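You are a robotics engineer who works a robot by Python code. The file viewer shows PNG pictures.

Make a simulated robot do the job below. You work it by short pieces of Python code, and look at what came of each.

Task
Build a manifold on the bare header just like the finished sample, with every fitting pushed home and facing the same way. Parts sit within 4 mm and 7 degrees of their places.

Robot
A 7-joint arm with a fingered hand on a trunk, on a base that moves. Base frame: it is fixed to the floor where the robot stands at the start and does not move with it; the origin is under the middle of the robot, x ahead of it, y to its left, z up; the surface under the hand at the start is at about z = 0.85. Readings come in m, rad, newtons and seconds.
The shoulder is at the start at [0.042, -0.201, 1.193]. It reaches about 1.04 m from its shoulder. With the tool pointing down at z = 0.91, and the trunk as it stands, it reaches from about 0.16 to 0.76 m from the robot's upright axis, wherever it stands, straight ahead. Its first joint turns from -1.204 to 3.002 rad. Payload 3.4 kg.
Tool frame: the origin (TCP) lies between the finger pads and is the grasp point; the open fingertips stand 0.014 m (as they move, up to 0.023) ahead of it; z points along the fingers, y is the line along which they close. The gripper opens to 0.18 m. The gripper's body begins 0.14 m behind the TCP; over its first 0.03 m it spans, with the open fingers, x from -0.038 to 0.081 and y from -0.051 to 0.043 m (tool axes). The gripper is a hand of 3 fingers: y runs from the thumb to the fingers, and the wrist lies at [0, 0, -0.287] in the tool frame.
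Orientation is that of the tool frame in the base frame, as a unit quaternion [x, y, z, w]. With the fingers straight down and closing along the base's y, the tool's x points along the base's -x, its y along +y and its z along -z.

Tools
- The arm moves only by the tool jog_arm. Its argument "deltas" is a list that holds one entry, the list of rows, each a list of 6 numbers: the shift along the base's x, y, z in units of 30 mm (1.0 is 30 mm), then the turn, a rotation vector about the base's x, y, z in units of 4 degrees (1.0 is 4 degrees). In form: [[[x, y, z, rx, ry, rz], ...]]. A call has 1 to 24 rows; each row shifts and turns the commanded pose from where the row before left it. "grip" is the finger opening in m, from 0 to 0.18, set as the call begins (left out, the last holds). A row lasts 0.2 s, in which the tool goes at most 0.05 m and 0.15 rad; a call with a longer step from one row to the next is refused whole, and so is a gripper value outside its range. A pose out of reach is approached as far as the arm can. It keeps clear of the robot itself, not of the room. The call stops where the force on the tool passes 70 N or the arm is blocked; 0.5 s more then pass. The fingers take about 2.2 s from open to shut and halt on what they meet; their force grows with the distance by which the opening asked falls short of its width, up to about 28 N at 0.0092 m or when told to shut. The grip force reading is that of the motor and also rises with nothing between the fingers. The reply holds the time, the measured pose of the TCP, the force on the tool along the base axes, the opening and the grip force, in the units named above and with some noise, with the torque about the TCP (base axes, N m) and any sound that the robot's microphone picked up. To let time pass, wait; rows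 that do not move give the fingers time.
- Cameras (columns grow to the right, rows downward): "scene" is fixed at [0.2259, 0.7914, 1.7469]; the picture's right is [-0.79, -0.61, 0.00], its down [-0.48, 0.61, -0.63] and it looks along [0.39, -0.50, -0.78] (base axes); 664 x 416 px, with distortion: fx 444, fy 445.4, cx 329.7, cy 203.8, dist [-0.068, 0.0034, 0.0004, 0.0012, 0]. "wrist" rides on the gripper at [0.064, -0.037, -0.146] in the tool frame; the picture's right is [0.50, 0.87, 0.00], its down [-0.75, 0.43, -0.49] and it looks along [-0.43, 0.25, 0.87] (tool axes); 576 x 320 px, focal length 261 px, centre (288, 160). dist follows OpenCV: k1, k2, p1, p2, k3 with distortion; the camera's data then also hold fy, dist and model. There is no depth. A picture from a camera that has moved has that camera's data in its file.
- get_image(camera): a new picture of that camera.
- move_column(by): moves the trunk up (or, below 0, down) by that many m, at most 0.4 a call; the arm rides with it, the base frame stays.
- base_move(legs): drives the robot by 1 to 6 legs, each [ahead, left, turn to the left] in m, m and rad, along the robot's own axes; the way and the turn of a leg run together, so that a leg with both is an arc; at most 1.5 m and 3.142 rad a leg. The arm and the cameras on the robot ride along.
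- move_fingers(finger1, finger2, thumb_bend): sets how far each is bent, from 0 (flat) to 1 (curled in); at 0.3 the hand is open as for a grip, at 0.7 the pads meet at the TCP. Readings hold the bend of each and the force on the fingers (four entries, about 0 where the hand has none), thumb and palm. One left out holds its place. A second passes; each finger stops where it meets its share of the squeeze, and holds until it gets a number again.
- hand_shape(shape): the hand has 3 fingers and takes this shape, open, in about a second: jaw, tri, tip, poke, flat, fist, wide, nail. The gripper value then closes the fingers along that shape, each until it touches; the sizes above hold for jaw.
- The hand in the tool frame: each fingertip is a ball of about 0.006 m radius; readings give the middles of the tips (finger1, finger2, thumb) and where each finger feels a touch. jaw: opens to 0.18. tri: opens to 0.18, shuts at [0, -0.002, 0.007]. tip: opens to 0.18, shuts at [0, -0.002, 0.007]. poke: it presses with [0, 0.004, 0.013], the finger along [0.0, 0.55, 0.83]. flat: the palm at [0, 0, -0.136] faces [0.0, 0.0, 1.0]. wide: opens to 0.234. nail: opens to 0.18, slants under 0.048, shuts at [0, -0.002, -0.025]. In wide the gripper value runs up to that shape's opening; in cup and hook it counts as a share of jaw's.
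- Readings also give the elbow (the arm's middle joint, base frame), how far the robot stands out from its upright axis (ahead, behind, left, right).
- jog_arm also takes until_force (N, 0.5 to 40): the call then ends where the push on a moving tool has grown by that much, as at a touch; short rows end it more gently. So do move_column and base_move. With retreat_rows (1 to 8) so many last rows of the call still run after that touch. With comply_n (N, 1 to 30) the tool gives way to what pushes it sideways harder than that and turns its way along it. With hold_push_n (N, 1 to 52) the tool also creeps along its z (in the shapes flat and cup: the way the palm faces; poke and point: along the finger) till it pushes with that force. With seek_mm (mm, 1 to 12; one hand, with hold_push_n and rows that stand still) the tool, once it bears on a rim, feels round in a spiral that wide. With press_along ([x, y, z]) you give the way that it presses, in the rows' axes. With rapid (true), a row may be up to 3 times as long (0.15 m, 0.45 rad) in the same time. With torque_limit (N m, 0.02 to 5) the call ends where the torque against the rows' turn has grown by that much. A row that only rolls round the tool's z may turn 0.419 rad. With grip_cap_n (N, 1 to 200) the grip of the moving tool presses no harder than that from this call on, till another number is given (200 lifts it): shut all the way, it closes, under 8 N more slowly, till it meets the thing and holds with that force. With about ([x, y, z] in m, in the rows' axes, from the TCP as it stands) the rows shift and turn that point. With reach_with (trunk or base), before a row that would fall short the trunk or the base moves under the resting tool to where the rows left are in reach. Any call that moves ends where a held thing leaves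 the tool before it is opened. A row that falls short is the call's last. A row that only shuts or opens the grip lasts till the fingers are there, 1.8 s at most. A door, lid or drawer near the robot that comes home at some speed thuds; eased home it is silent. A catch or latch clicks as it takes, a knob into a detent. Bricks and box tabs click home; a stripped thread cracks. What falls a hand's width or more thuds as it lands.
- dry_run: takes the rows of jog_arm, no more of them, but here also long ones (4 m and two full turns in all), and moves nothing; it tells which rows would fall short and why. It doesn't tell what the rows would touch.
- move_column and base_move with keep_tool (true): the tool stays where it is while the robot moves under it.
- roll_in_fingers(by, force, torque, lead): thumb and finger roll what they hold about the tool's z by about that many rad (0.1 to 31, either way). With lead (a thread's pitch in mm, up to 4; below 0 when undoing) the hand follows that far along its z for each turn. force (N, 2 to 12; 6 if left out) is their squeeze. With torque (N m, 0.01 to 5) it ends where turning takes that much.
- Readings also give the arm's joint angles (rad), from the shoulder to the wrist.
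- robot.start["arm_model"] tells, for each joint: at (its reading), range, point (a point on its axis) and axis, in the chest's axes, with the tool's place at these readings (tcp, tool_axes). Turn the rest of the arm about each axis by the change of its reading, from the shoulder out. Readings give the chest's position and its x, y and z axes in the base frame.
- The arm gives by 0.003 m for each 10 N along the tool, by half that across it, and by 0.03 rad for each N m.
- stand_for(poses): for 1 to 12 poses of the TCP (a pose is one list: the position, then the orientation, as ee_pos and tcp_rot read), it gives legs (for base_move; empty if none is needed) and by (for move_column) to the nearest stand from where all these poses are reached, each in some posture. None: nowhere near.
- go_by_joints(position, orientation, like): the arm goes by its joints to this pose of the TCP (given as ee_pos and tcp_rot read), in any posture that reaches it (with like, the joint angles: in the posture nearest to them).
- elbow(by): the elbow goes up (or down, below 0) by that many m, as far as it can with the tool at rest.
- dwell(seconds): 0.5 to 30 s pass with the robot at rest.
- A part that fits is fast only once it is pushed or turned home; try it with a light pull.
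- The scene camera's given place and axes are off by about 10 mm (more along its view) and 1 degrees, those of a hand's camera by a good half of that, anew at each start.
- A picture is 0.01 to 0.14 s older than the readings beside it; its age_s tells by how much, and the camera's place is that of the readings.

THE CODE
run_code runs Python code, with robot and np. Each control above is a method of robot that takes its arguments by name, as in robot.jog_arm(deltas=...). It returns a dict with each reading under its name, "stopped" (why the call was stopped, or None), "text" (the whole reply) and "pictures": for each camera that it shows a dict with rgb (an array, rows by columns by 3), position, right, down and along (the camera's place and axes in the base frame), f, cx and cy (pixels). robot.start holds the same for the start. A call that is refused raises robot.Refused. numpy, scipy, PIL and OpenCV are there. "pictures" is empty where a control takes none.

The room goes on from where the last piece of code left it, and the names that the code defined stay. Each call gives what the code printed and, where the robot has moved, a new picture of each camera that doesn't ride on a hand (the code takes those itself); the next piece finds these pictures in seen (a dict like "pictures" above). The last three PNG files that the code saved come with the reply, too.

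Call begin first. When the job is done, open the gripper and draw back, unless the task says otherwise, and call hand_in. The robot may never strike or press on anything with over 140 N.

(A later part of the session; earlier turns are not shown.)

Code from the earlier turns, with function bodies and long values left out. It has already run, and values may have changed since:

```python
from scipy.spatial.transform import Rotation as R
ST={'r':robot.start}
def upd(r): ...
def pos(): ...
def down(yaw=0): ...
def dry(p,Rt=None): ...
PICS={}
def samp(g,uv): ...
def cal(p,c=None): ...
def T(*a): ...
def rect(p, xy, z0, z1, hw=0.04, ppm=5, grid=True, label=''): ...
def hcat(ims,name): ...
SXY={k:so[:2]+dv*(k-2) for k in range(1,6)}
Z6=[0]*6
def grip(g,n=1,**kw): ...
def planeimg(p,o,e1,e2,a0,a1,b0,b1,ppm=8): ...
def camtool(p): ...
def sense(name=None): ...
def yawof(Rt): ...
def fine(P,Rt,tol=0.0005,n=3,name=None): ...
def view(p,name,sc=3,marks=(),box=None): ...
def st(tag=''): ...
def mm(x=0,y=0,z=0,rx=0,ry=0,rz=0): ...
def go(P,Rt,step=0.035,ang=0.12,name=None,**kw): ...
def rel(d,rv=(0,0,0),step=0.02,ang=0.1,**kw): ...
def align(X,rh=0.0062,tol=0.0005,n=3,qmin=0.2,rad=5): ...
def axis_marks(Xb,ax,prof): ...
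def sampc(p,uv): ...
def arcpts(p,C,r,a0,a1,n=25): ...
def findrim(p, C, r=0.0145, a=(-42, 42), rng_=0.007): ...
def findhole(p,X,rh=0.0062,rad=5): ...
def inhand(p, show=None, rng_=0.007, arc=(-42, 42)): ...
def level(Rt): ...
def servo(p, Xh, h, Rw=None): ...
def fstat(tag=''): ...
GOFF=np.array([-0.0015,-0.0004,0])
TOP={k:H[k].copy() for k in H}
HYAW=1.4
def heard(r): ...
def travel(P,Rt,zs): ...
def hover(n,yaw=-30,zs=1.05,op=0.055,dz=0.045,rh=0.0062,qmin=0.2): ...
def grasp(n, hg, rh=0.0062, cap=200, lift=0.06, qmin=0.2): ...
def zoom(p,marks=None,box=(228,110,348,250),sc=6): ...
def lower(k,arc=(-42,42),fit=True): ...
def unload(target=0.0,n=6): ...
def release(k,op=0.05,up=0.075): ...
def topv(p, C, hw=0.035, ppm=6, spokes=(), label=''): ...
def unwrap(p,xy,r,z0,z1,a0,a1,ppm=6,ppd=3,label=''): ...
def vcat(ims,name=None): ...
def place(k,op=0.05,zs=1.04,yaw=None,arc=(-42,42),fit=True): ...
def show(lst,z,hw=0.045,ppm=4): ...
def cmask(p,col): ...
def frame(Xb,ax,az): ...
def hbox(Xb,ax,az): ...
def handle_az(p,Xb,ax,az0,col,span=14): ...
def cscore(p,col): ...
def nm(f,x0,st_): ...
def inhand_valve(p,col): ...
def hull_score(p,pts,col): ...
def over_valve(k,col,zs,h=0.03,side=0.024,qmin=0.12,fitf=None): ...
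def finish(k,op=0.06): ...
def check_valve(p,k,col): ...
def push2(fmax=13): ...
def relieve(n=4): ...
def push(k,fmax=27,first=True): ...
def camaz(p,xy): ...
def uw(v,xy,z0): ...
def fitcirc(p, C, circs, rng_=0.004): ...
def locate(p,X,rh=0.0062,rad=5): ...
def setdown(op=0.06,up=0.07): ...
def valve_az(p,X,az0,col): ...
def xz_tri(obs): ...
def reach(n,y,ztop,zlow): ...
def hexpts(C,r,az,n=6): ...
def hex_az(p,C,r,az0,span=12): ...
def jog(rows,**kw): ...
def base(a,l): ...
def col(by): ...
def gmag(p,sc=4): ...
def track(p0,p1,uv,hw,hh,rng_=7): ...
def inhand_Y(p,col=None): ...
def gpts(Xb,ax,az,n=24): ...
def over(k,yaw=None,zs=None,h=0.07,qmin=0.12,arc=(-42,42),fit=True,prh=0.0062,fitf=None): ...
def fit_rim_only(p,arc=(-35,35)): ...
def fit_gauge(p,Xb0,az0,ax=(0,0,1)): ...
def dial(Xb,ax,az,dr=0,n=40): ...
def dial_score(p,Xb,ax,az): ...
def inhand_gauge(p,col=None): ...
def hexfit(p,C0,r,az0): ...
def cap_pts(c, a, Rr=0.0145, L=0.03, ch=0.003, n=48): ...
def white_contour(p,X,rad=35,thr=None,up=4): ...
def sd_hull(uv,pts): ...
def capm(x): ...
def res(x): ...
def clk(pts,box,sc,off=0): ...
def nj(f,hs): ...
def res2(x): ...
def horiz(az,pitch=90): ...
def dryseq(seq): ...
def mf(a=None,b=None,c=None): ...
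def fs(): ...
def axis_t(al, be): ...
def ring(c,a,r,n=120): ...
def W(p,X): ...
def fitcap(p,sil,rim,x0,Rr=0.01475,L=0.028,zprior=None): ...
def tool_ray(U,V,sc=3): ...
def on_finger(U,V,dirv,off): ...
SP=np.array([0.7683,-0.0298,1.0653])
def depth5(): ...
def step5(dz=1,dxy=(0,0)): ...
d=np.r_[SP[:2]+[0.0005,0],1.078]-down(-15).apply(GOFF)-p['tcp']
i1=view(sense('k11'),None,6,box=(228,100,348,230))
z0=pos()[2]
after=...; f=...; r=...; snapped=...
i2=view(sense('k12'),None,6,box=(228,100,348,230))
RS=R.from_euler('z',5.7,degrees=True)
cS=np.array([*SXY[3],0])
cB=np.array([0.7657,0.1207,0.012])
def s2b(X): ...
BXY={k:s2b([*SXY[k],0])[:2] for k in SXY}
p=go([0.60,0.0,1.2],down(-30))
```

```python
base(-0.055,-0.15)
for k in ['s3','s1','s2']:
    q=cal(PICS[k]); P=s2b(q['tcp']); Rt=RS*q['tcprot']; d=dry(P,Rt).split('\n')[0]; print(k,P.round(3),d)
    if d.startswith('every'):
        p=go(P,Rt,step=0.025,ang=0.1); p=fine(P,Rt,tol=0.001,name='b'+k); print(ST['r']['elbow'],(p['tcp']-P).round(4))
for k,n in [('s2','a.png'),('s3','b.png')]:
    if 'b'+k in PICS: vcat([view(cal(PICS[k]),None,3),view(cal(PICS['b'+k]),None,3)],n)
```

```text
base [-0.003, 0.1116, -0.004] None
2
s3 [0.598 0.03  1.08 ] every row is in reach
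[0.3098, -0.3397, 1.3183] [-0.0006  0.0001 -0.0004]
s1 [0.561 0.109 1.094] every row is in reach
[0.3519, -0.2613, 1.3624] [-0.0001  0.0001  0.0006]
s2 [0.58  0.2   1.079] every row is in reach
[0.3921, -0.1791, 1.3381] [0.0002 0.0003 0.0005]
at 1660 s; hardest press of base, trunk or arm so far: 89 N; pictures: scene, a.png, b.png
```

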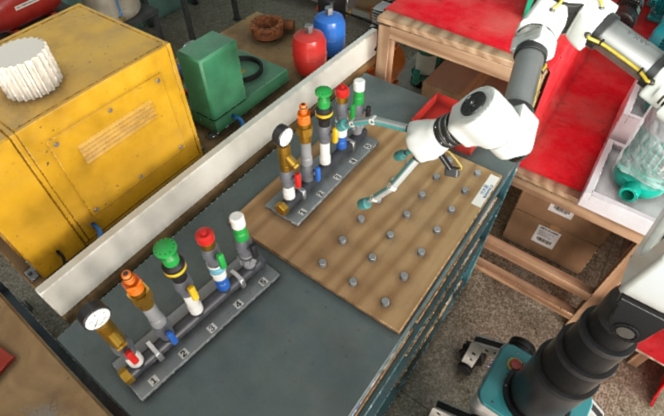

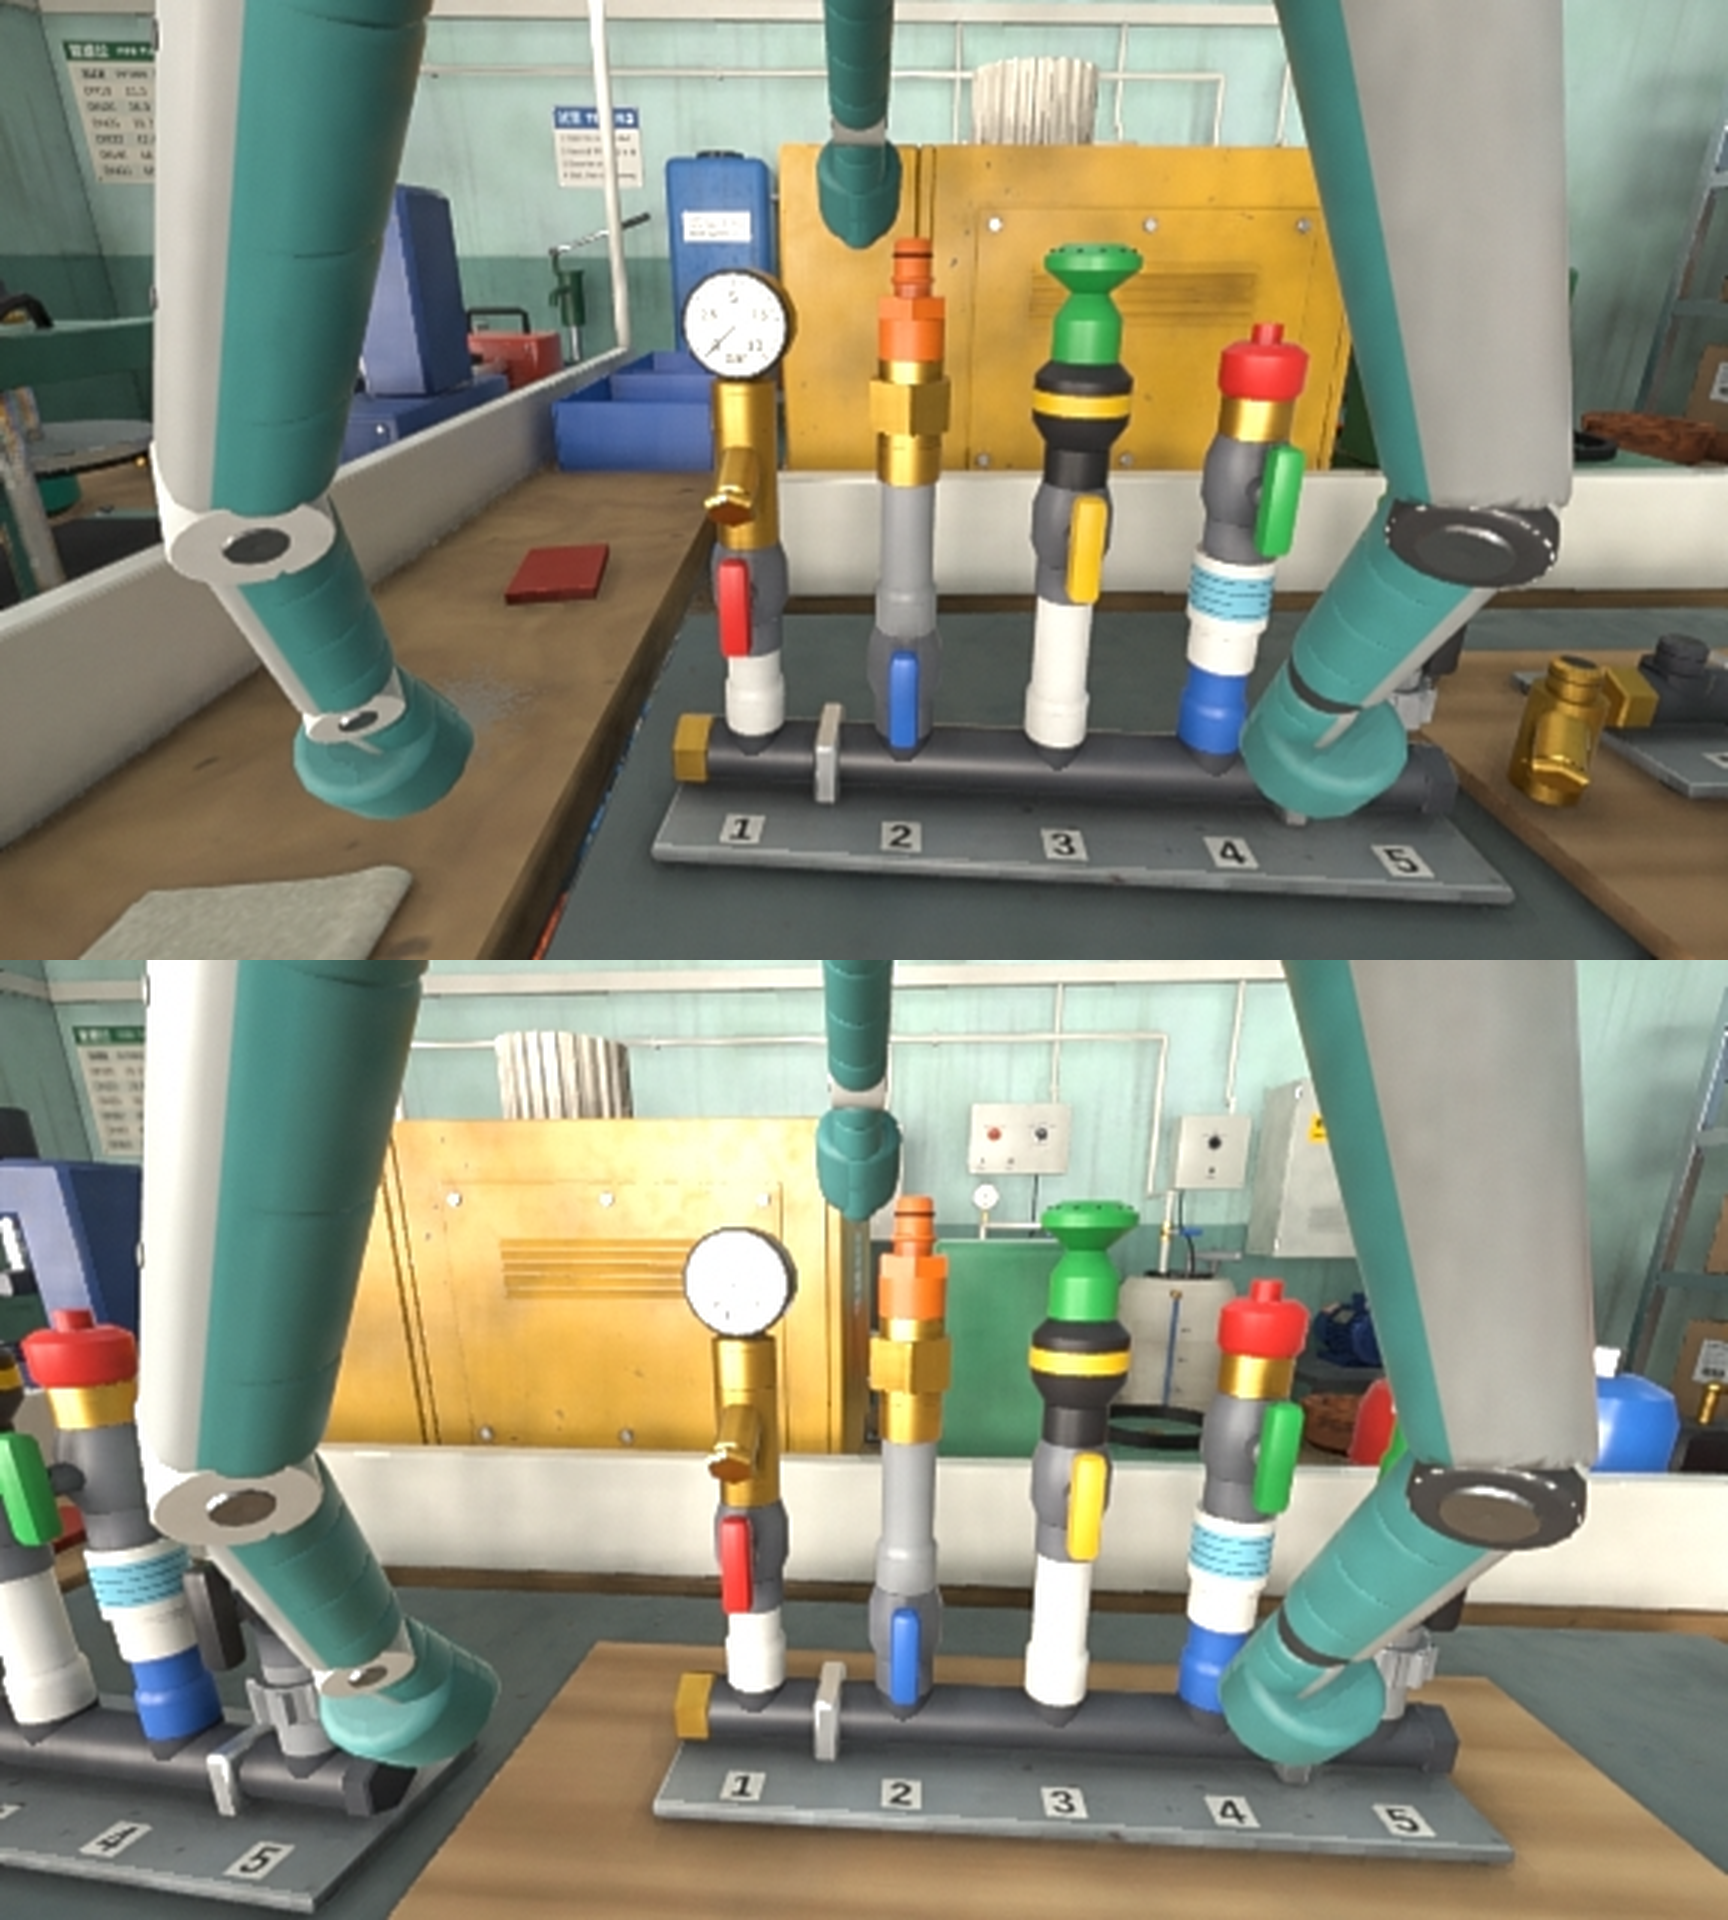

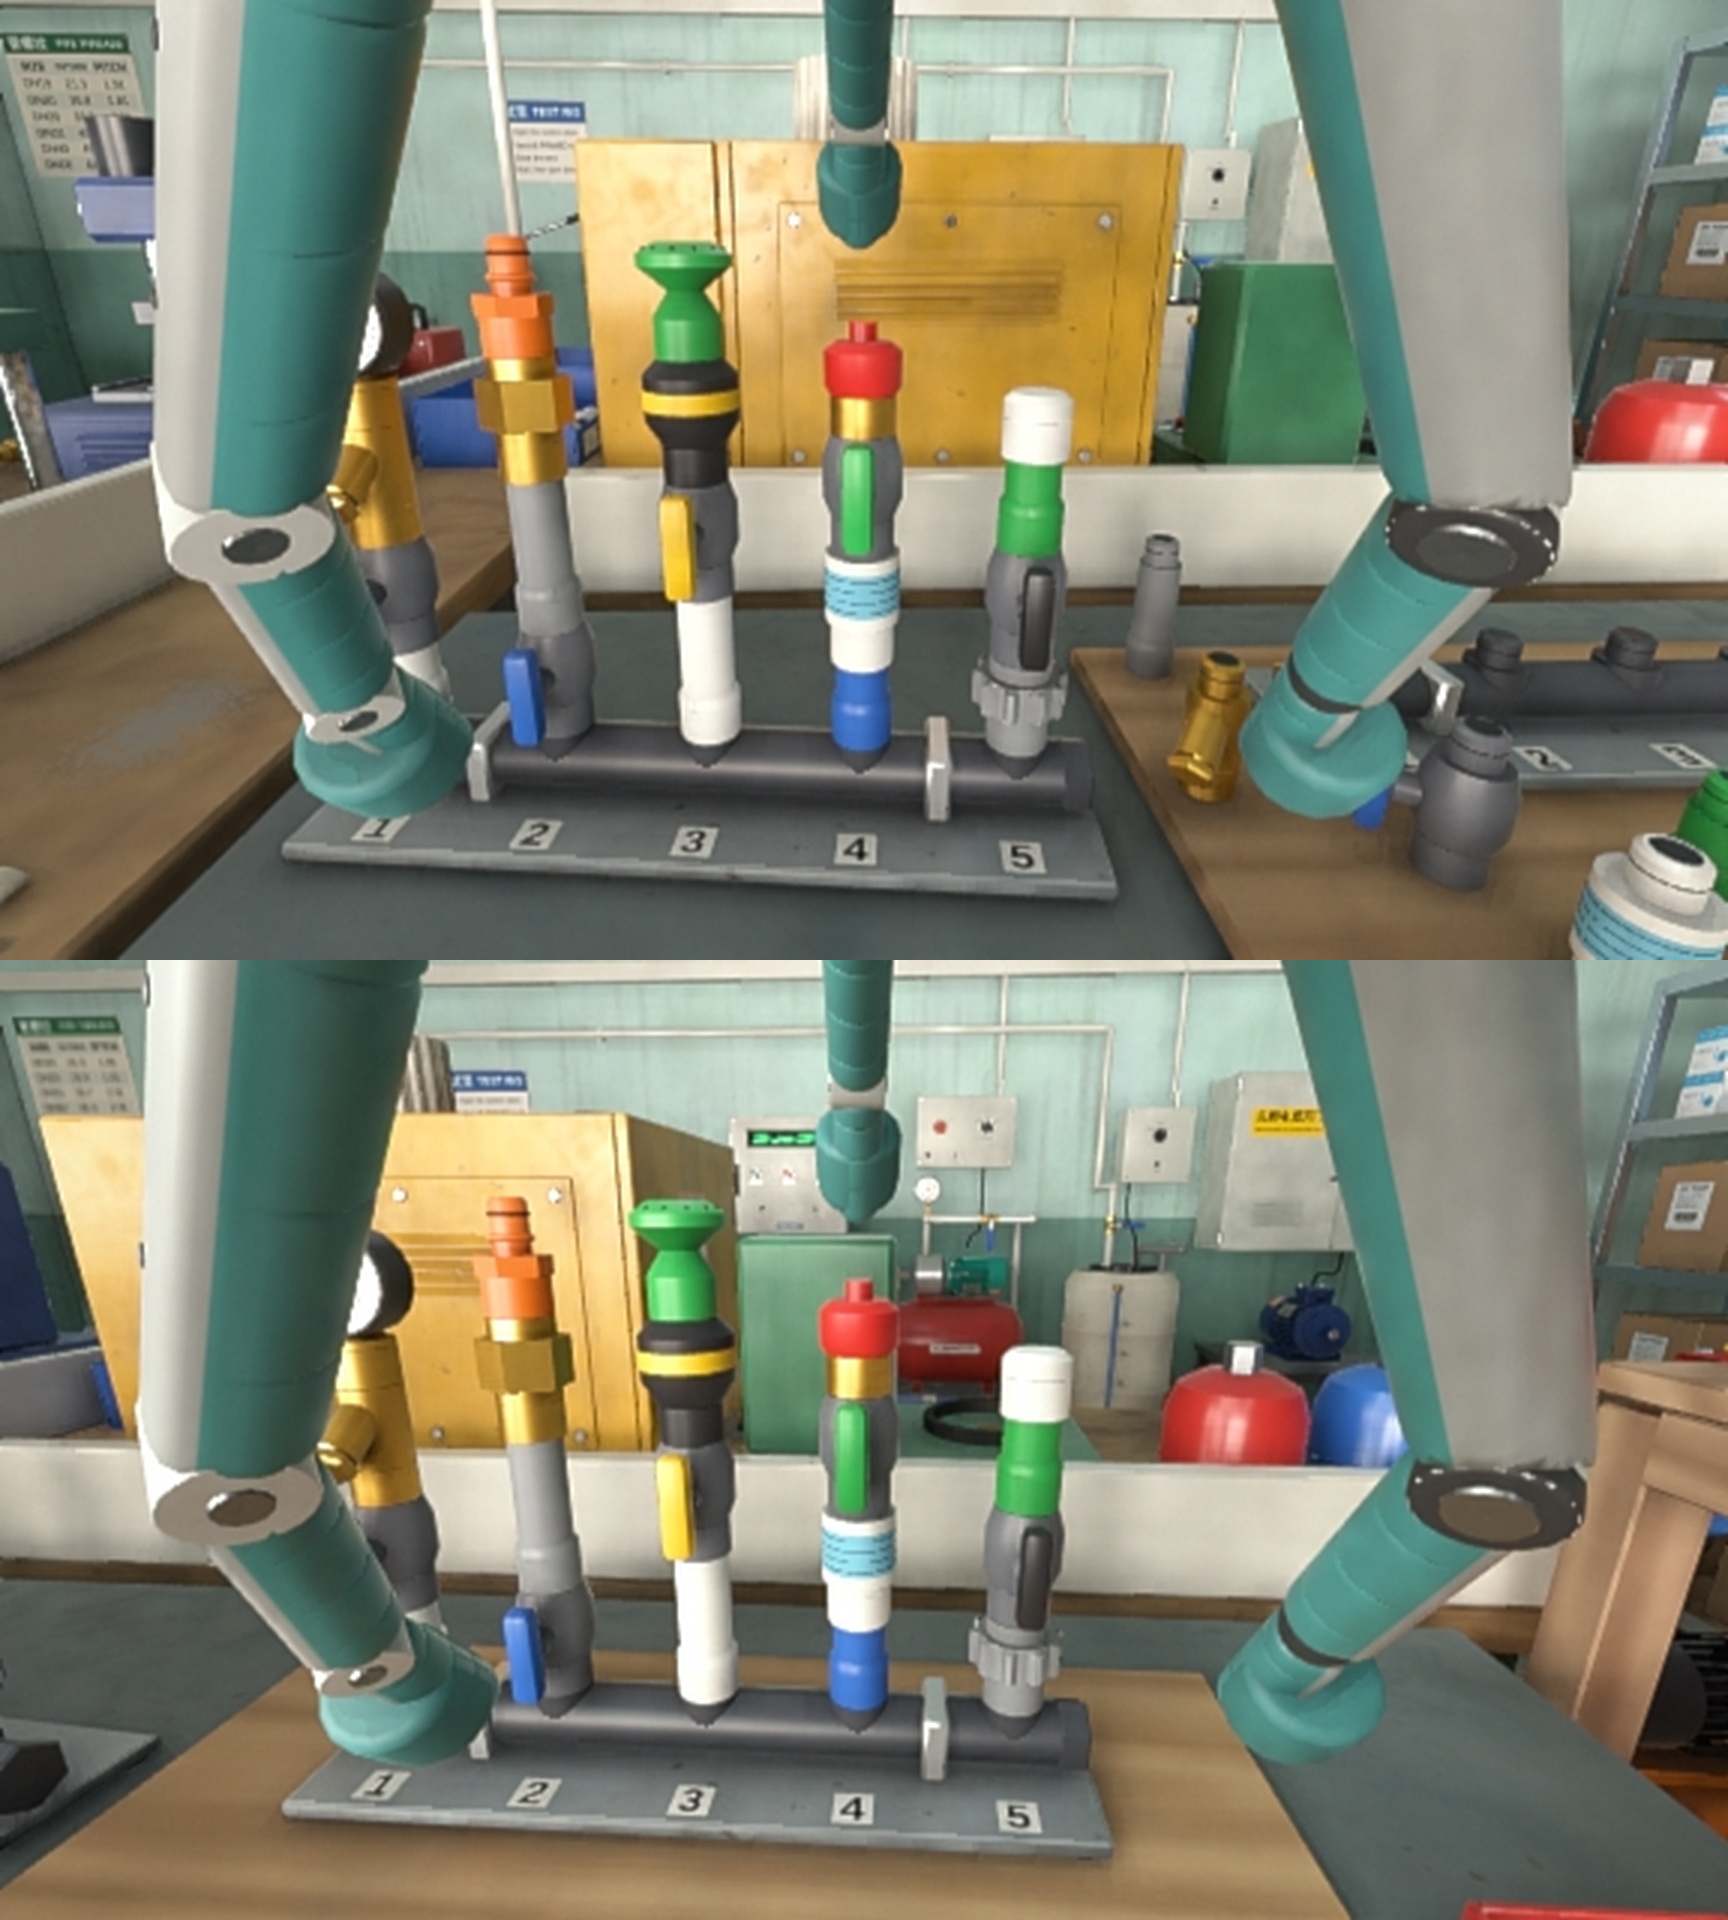

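```python
ims=[]
for k,v in [(1,'s2'),(2,'s2'),(3,'s3'),(4,'s3'),(5,'s3')]:
    ims.append(rect(cal(PICS[v]),SXY[k],0.875,1.135,hw=0.034,ppm=4,label='S%d'%k)); ims.append(rect(cal(PICS['b'+v]),BXY[k],0.887,1.147,hw=0.034,ppm=4,label='B%d'%k))
hcat(ims[:6],'a.png'); hcat(ims[6:],'b.png')
vcat([view(cal(PICS['s1']),None,5,box=(130,20,450,210)),view(cal(PICS['bs1']),None,5,box=(130,20,450,210))],'c.png')
```

```text
at 1660 s; hardest press of base, trunk or arm so far: 89 N; pictures: a.png, b.png, c.png
```

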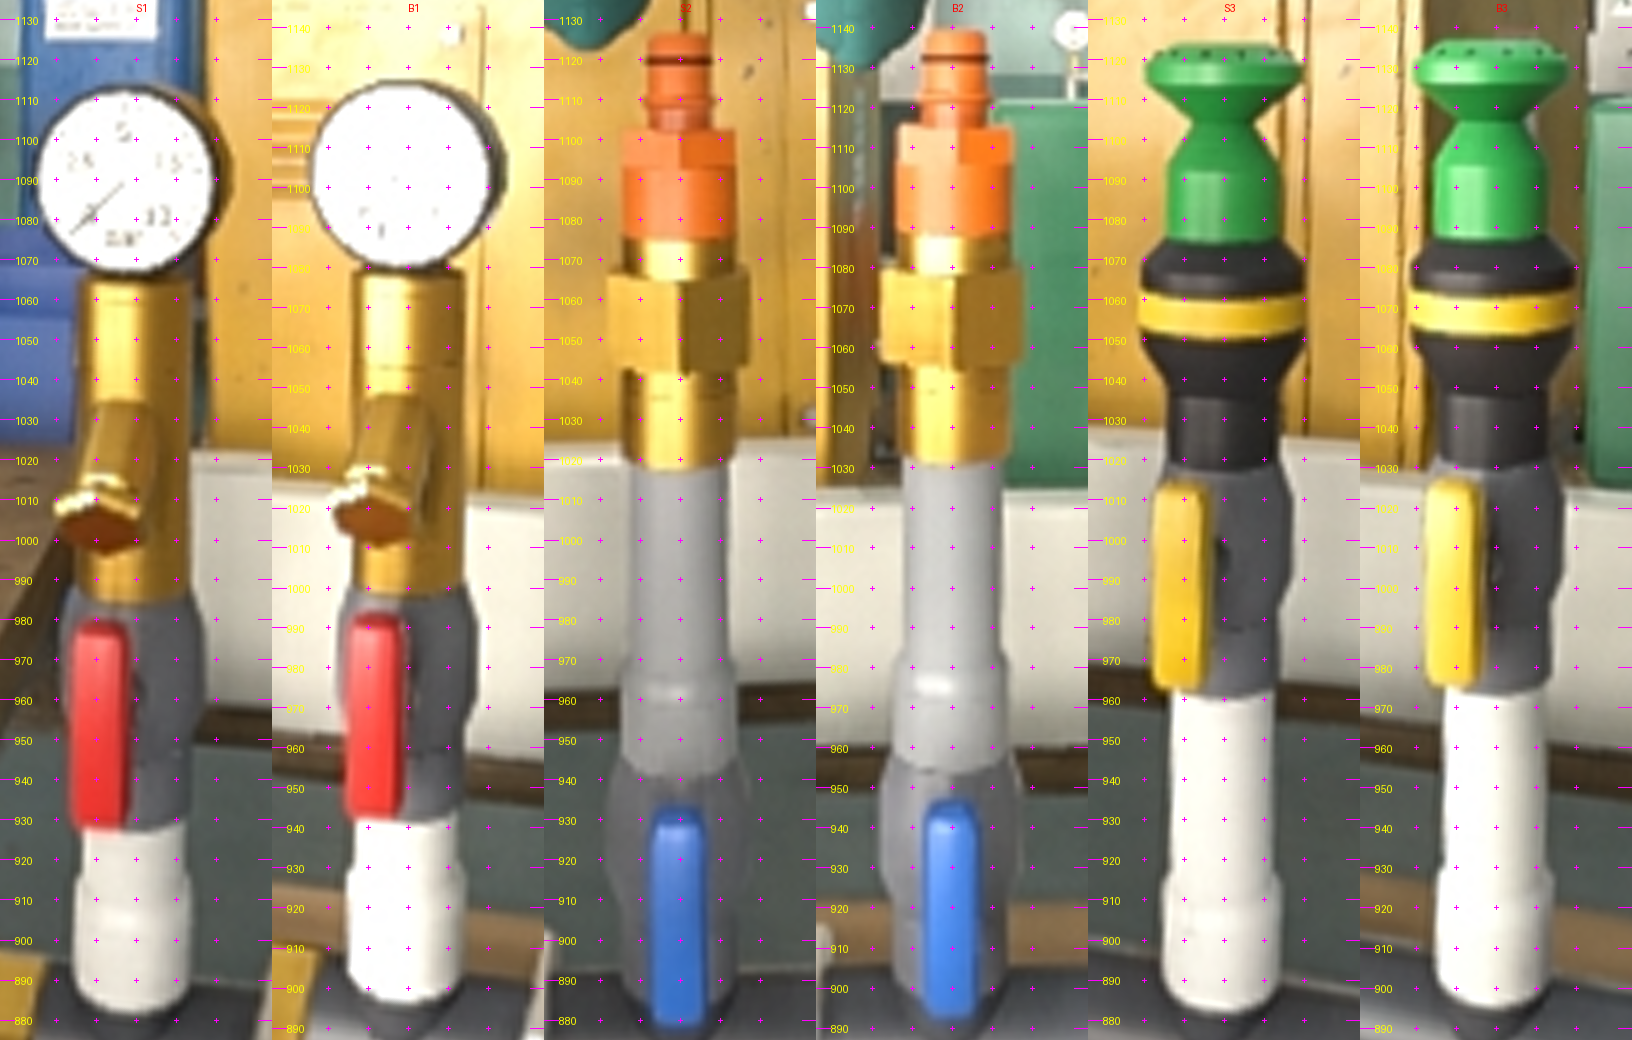

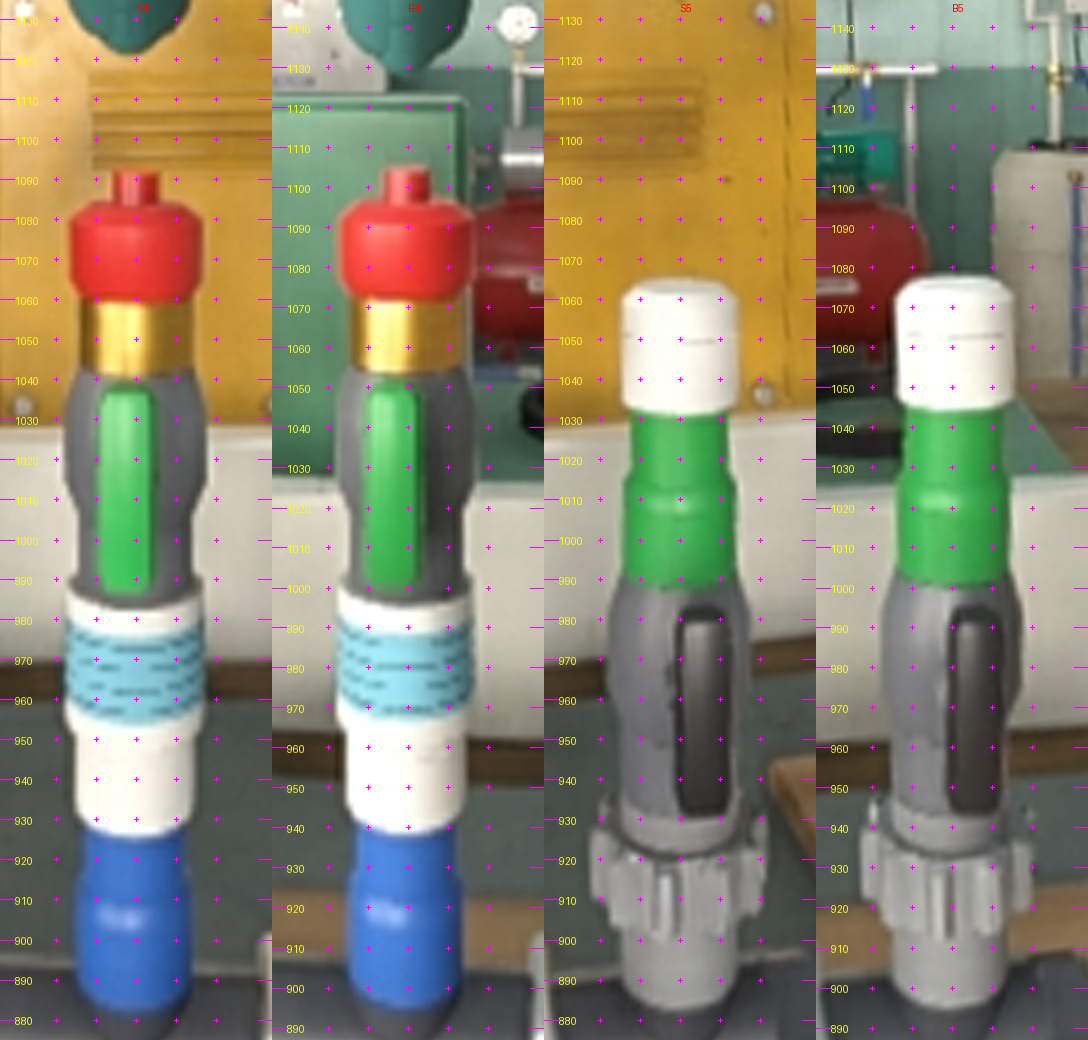

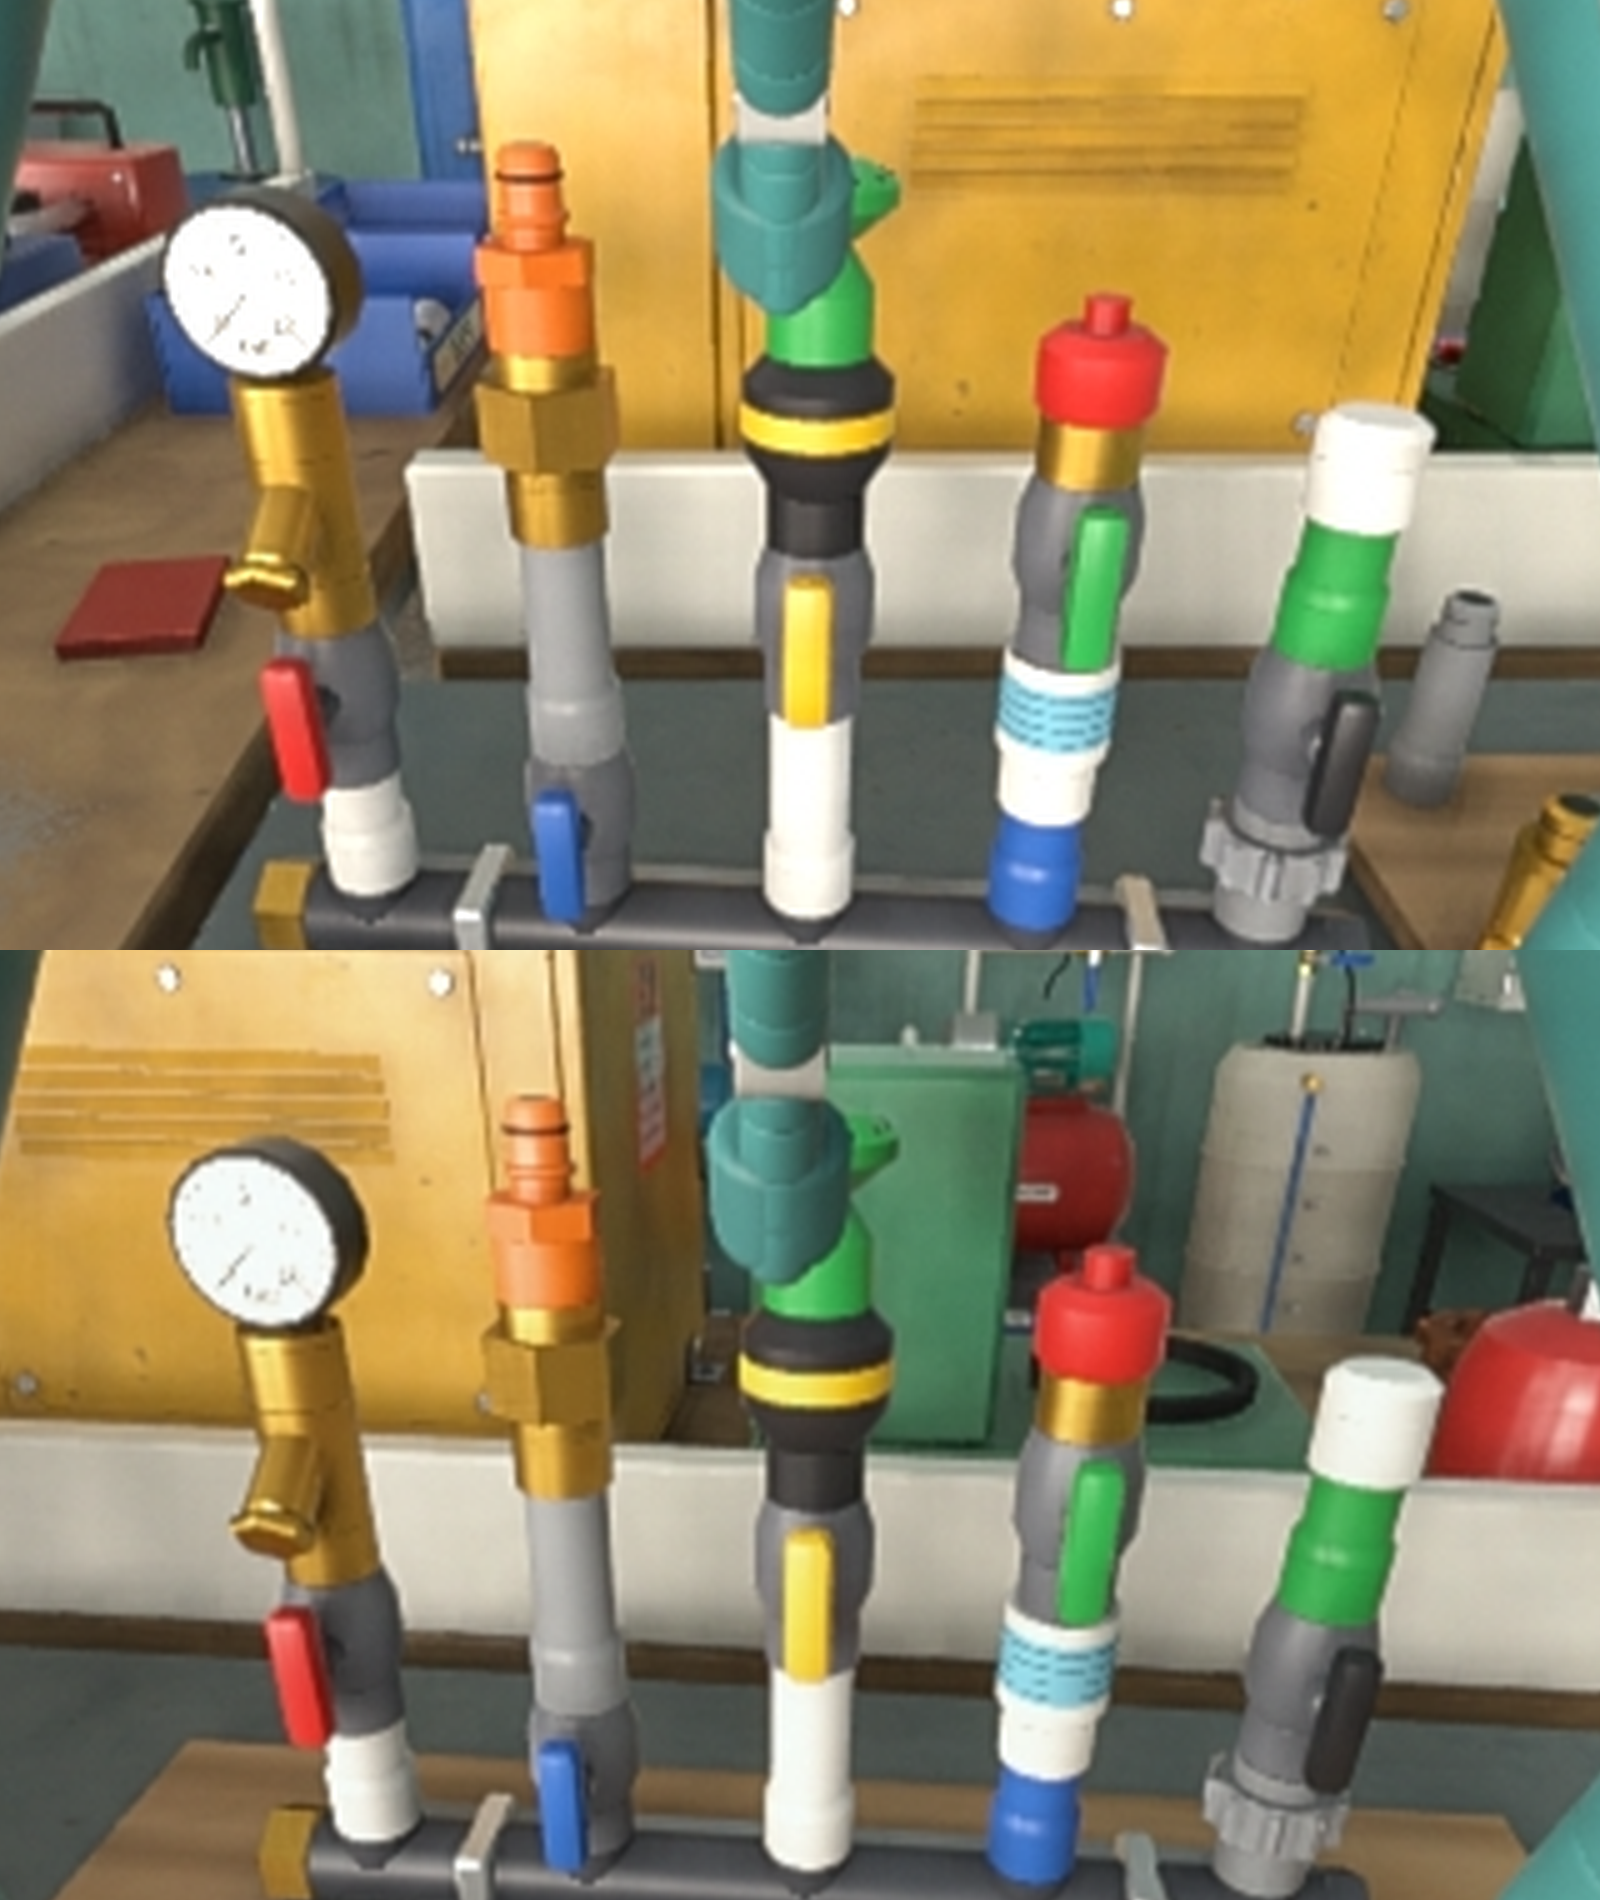

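```python
Pf=np.array([0.50,0.05,1.15]); print(dry(Pf,down(-30)).split('\n')[0])
p=go([0.54,0.15,1.15],horiz(3,25),step=0.025,ang=0.1)
p=go(Pf,down(-30),step=0.025,ang=0.1); grip(0.18); r=upd(robot.dwell(seconds=2)); print(r['text'])
view(sense(),'a',3)
```

```text
every row is in reach
t: 1667.4
ee_pos: [0.5005, 0.0509, 1.1499]
tcp_rot: [0.26, 0.965, 0.001, 0.001]
wrist_force: [-0.6, -0.2, -0.4]
mean force: [0.1, 0.15, 0.27]
ft_torque: [-0.01, 0.01, 0.02]
opening: 0.18
gripper_force: 0.1
shape: jaw
bend: [0.3, 0.3, 0.3]
finger forces: [0.0, 0.1, 0.1, 0.0, 0.1, 0.0]
fingertips: [[0.0847, 0.0483, 0.008], [-0.0839, 0.0485, 0.0069], [0.0001, -0.0972, 0.007]]
joint angles: [1.963, 0.579, -1.51, 1.943, 1.946, -1.698, 0.349]
elbow: [0.3404, -0.2736, 1.3791]
trunk travel left (down, up): [-0.364, 0.178]
robot x, y, heading: [-0.003, 0.112, -0.004]
stands out: [0.609, 0.276, 0.271, 0.457]
chest position: [0.0064, 0.1075, 1.2602]
chest axes: [[0.9995, -0.0023, -0.0314], [0.0024, 1.0, 0.0034], [0.0314, -0.0034, 0.9995]]
hardest press of base, trunk or arm so far: 89 N
stops so far: 2
at 1667 s; hardest press of base, trunk or arm so far: 89 N; pictures: scene, a.png
```

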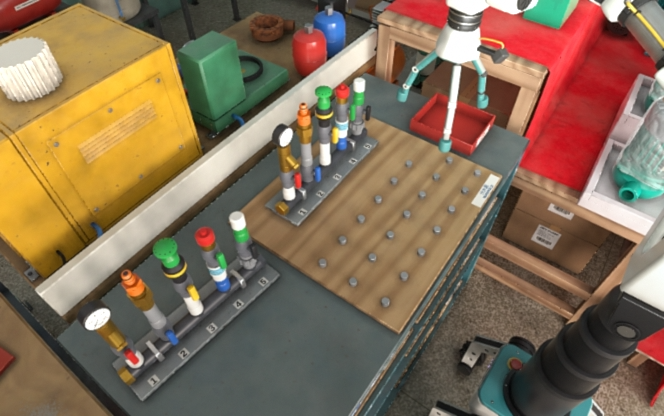

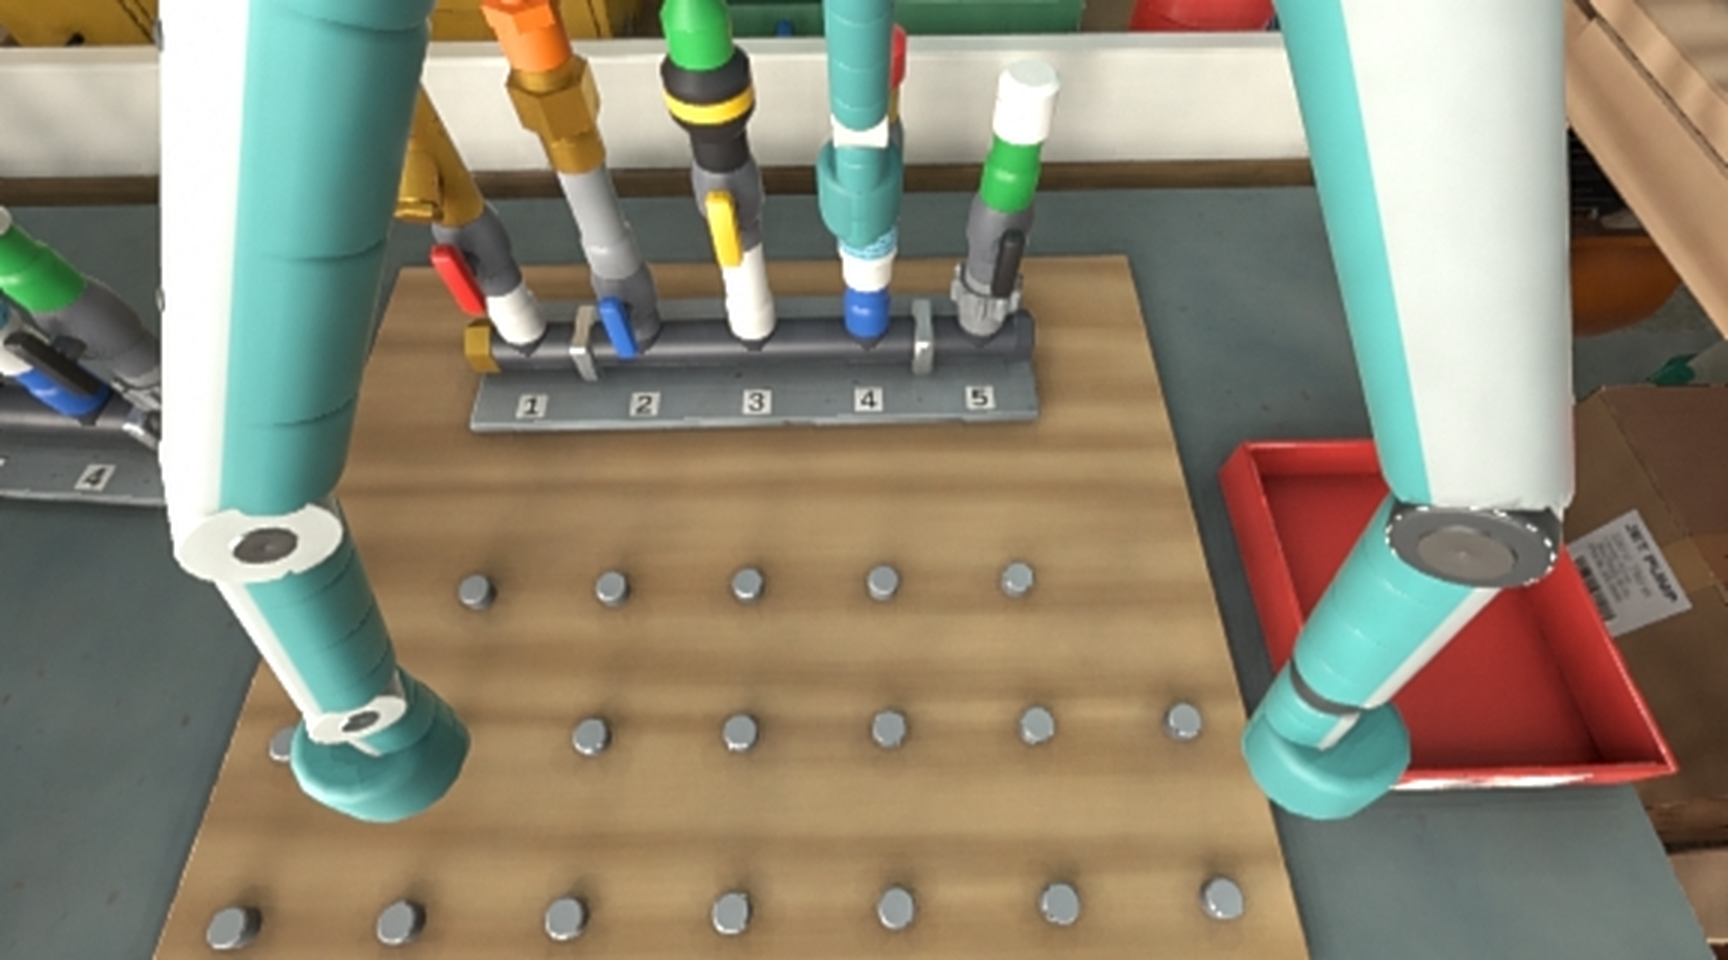

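Request:
hand_in()

```text
Handed in.
```

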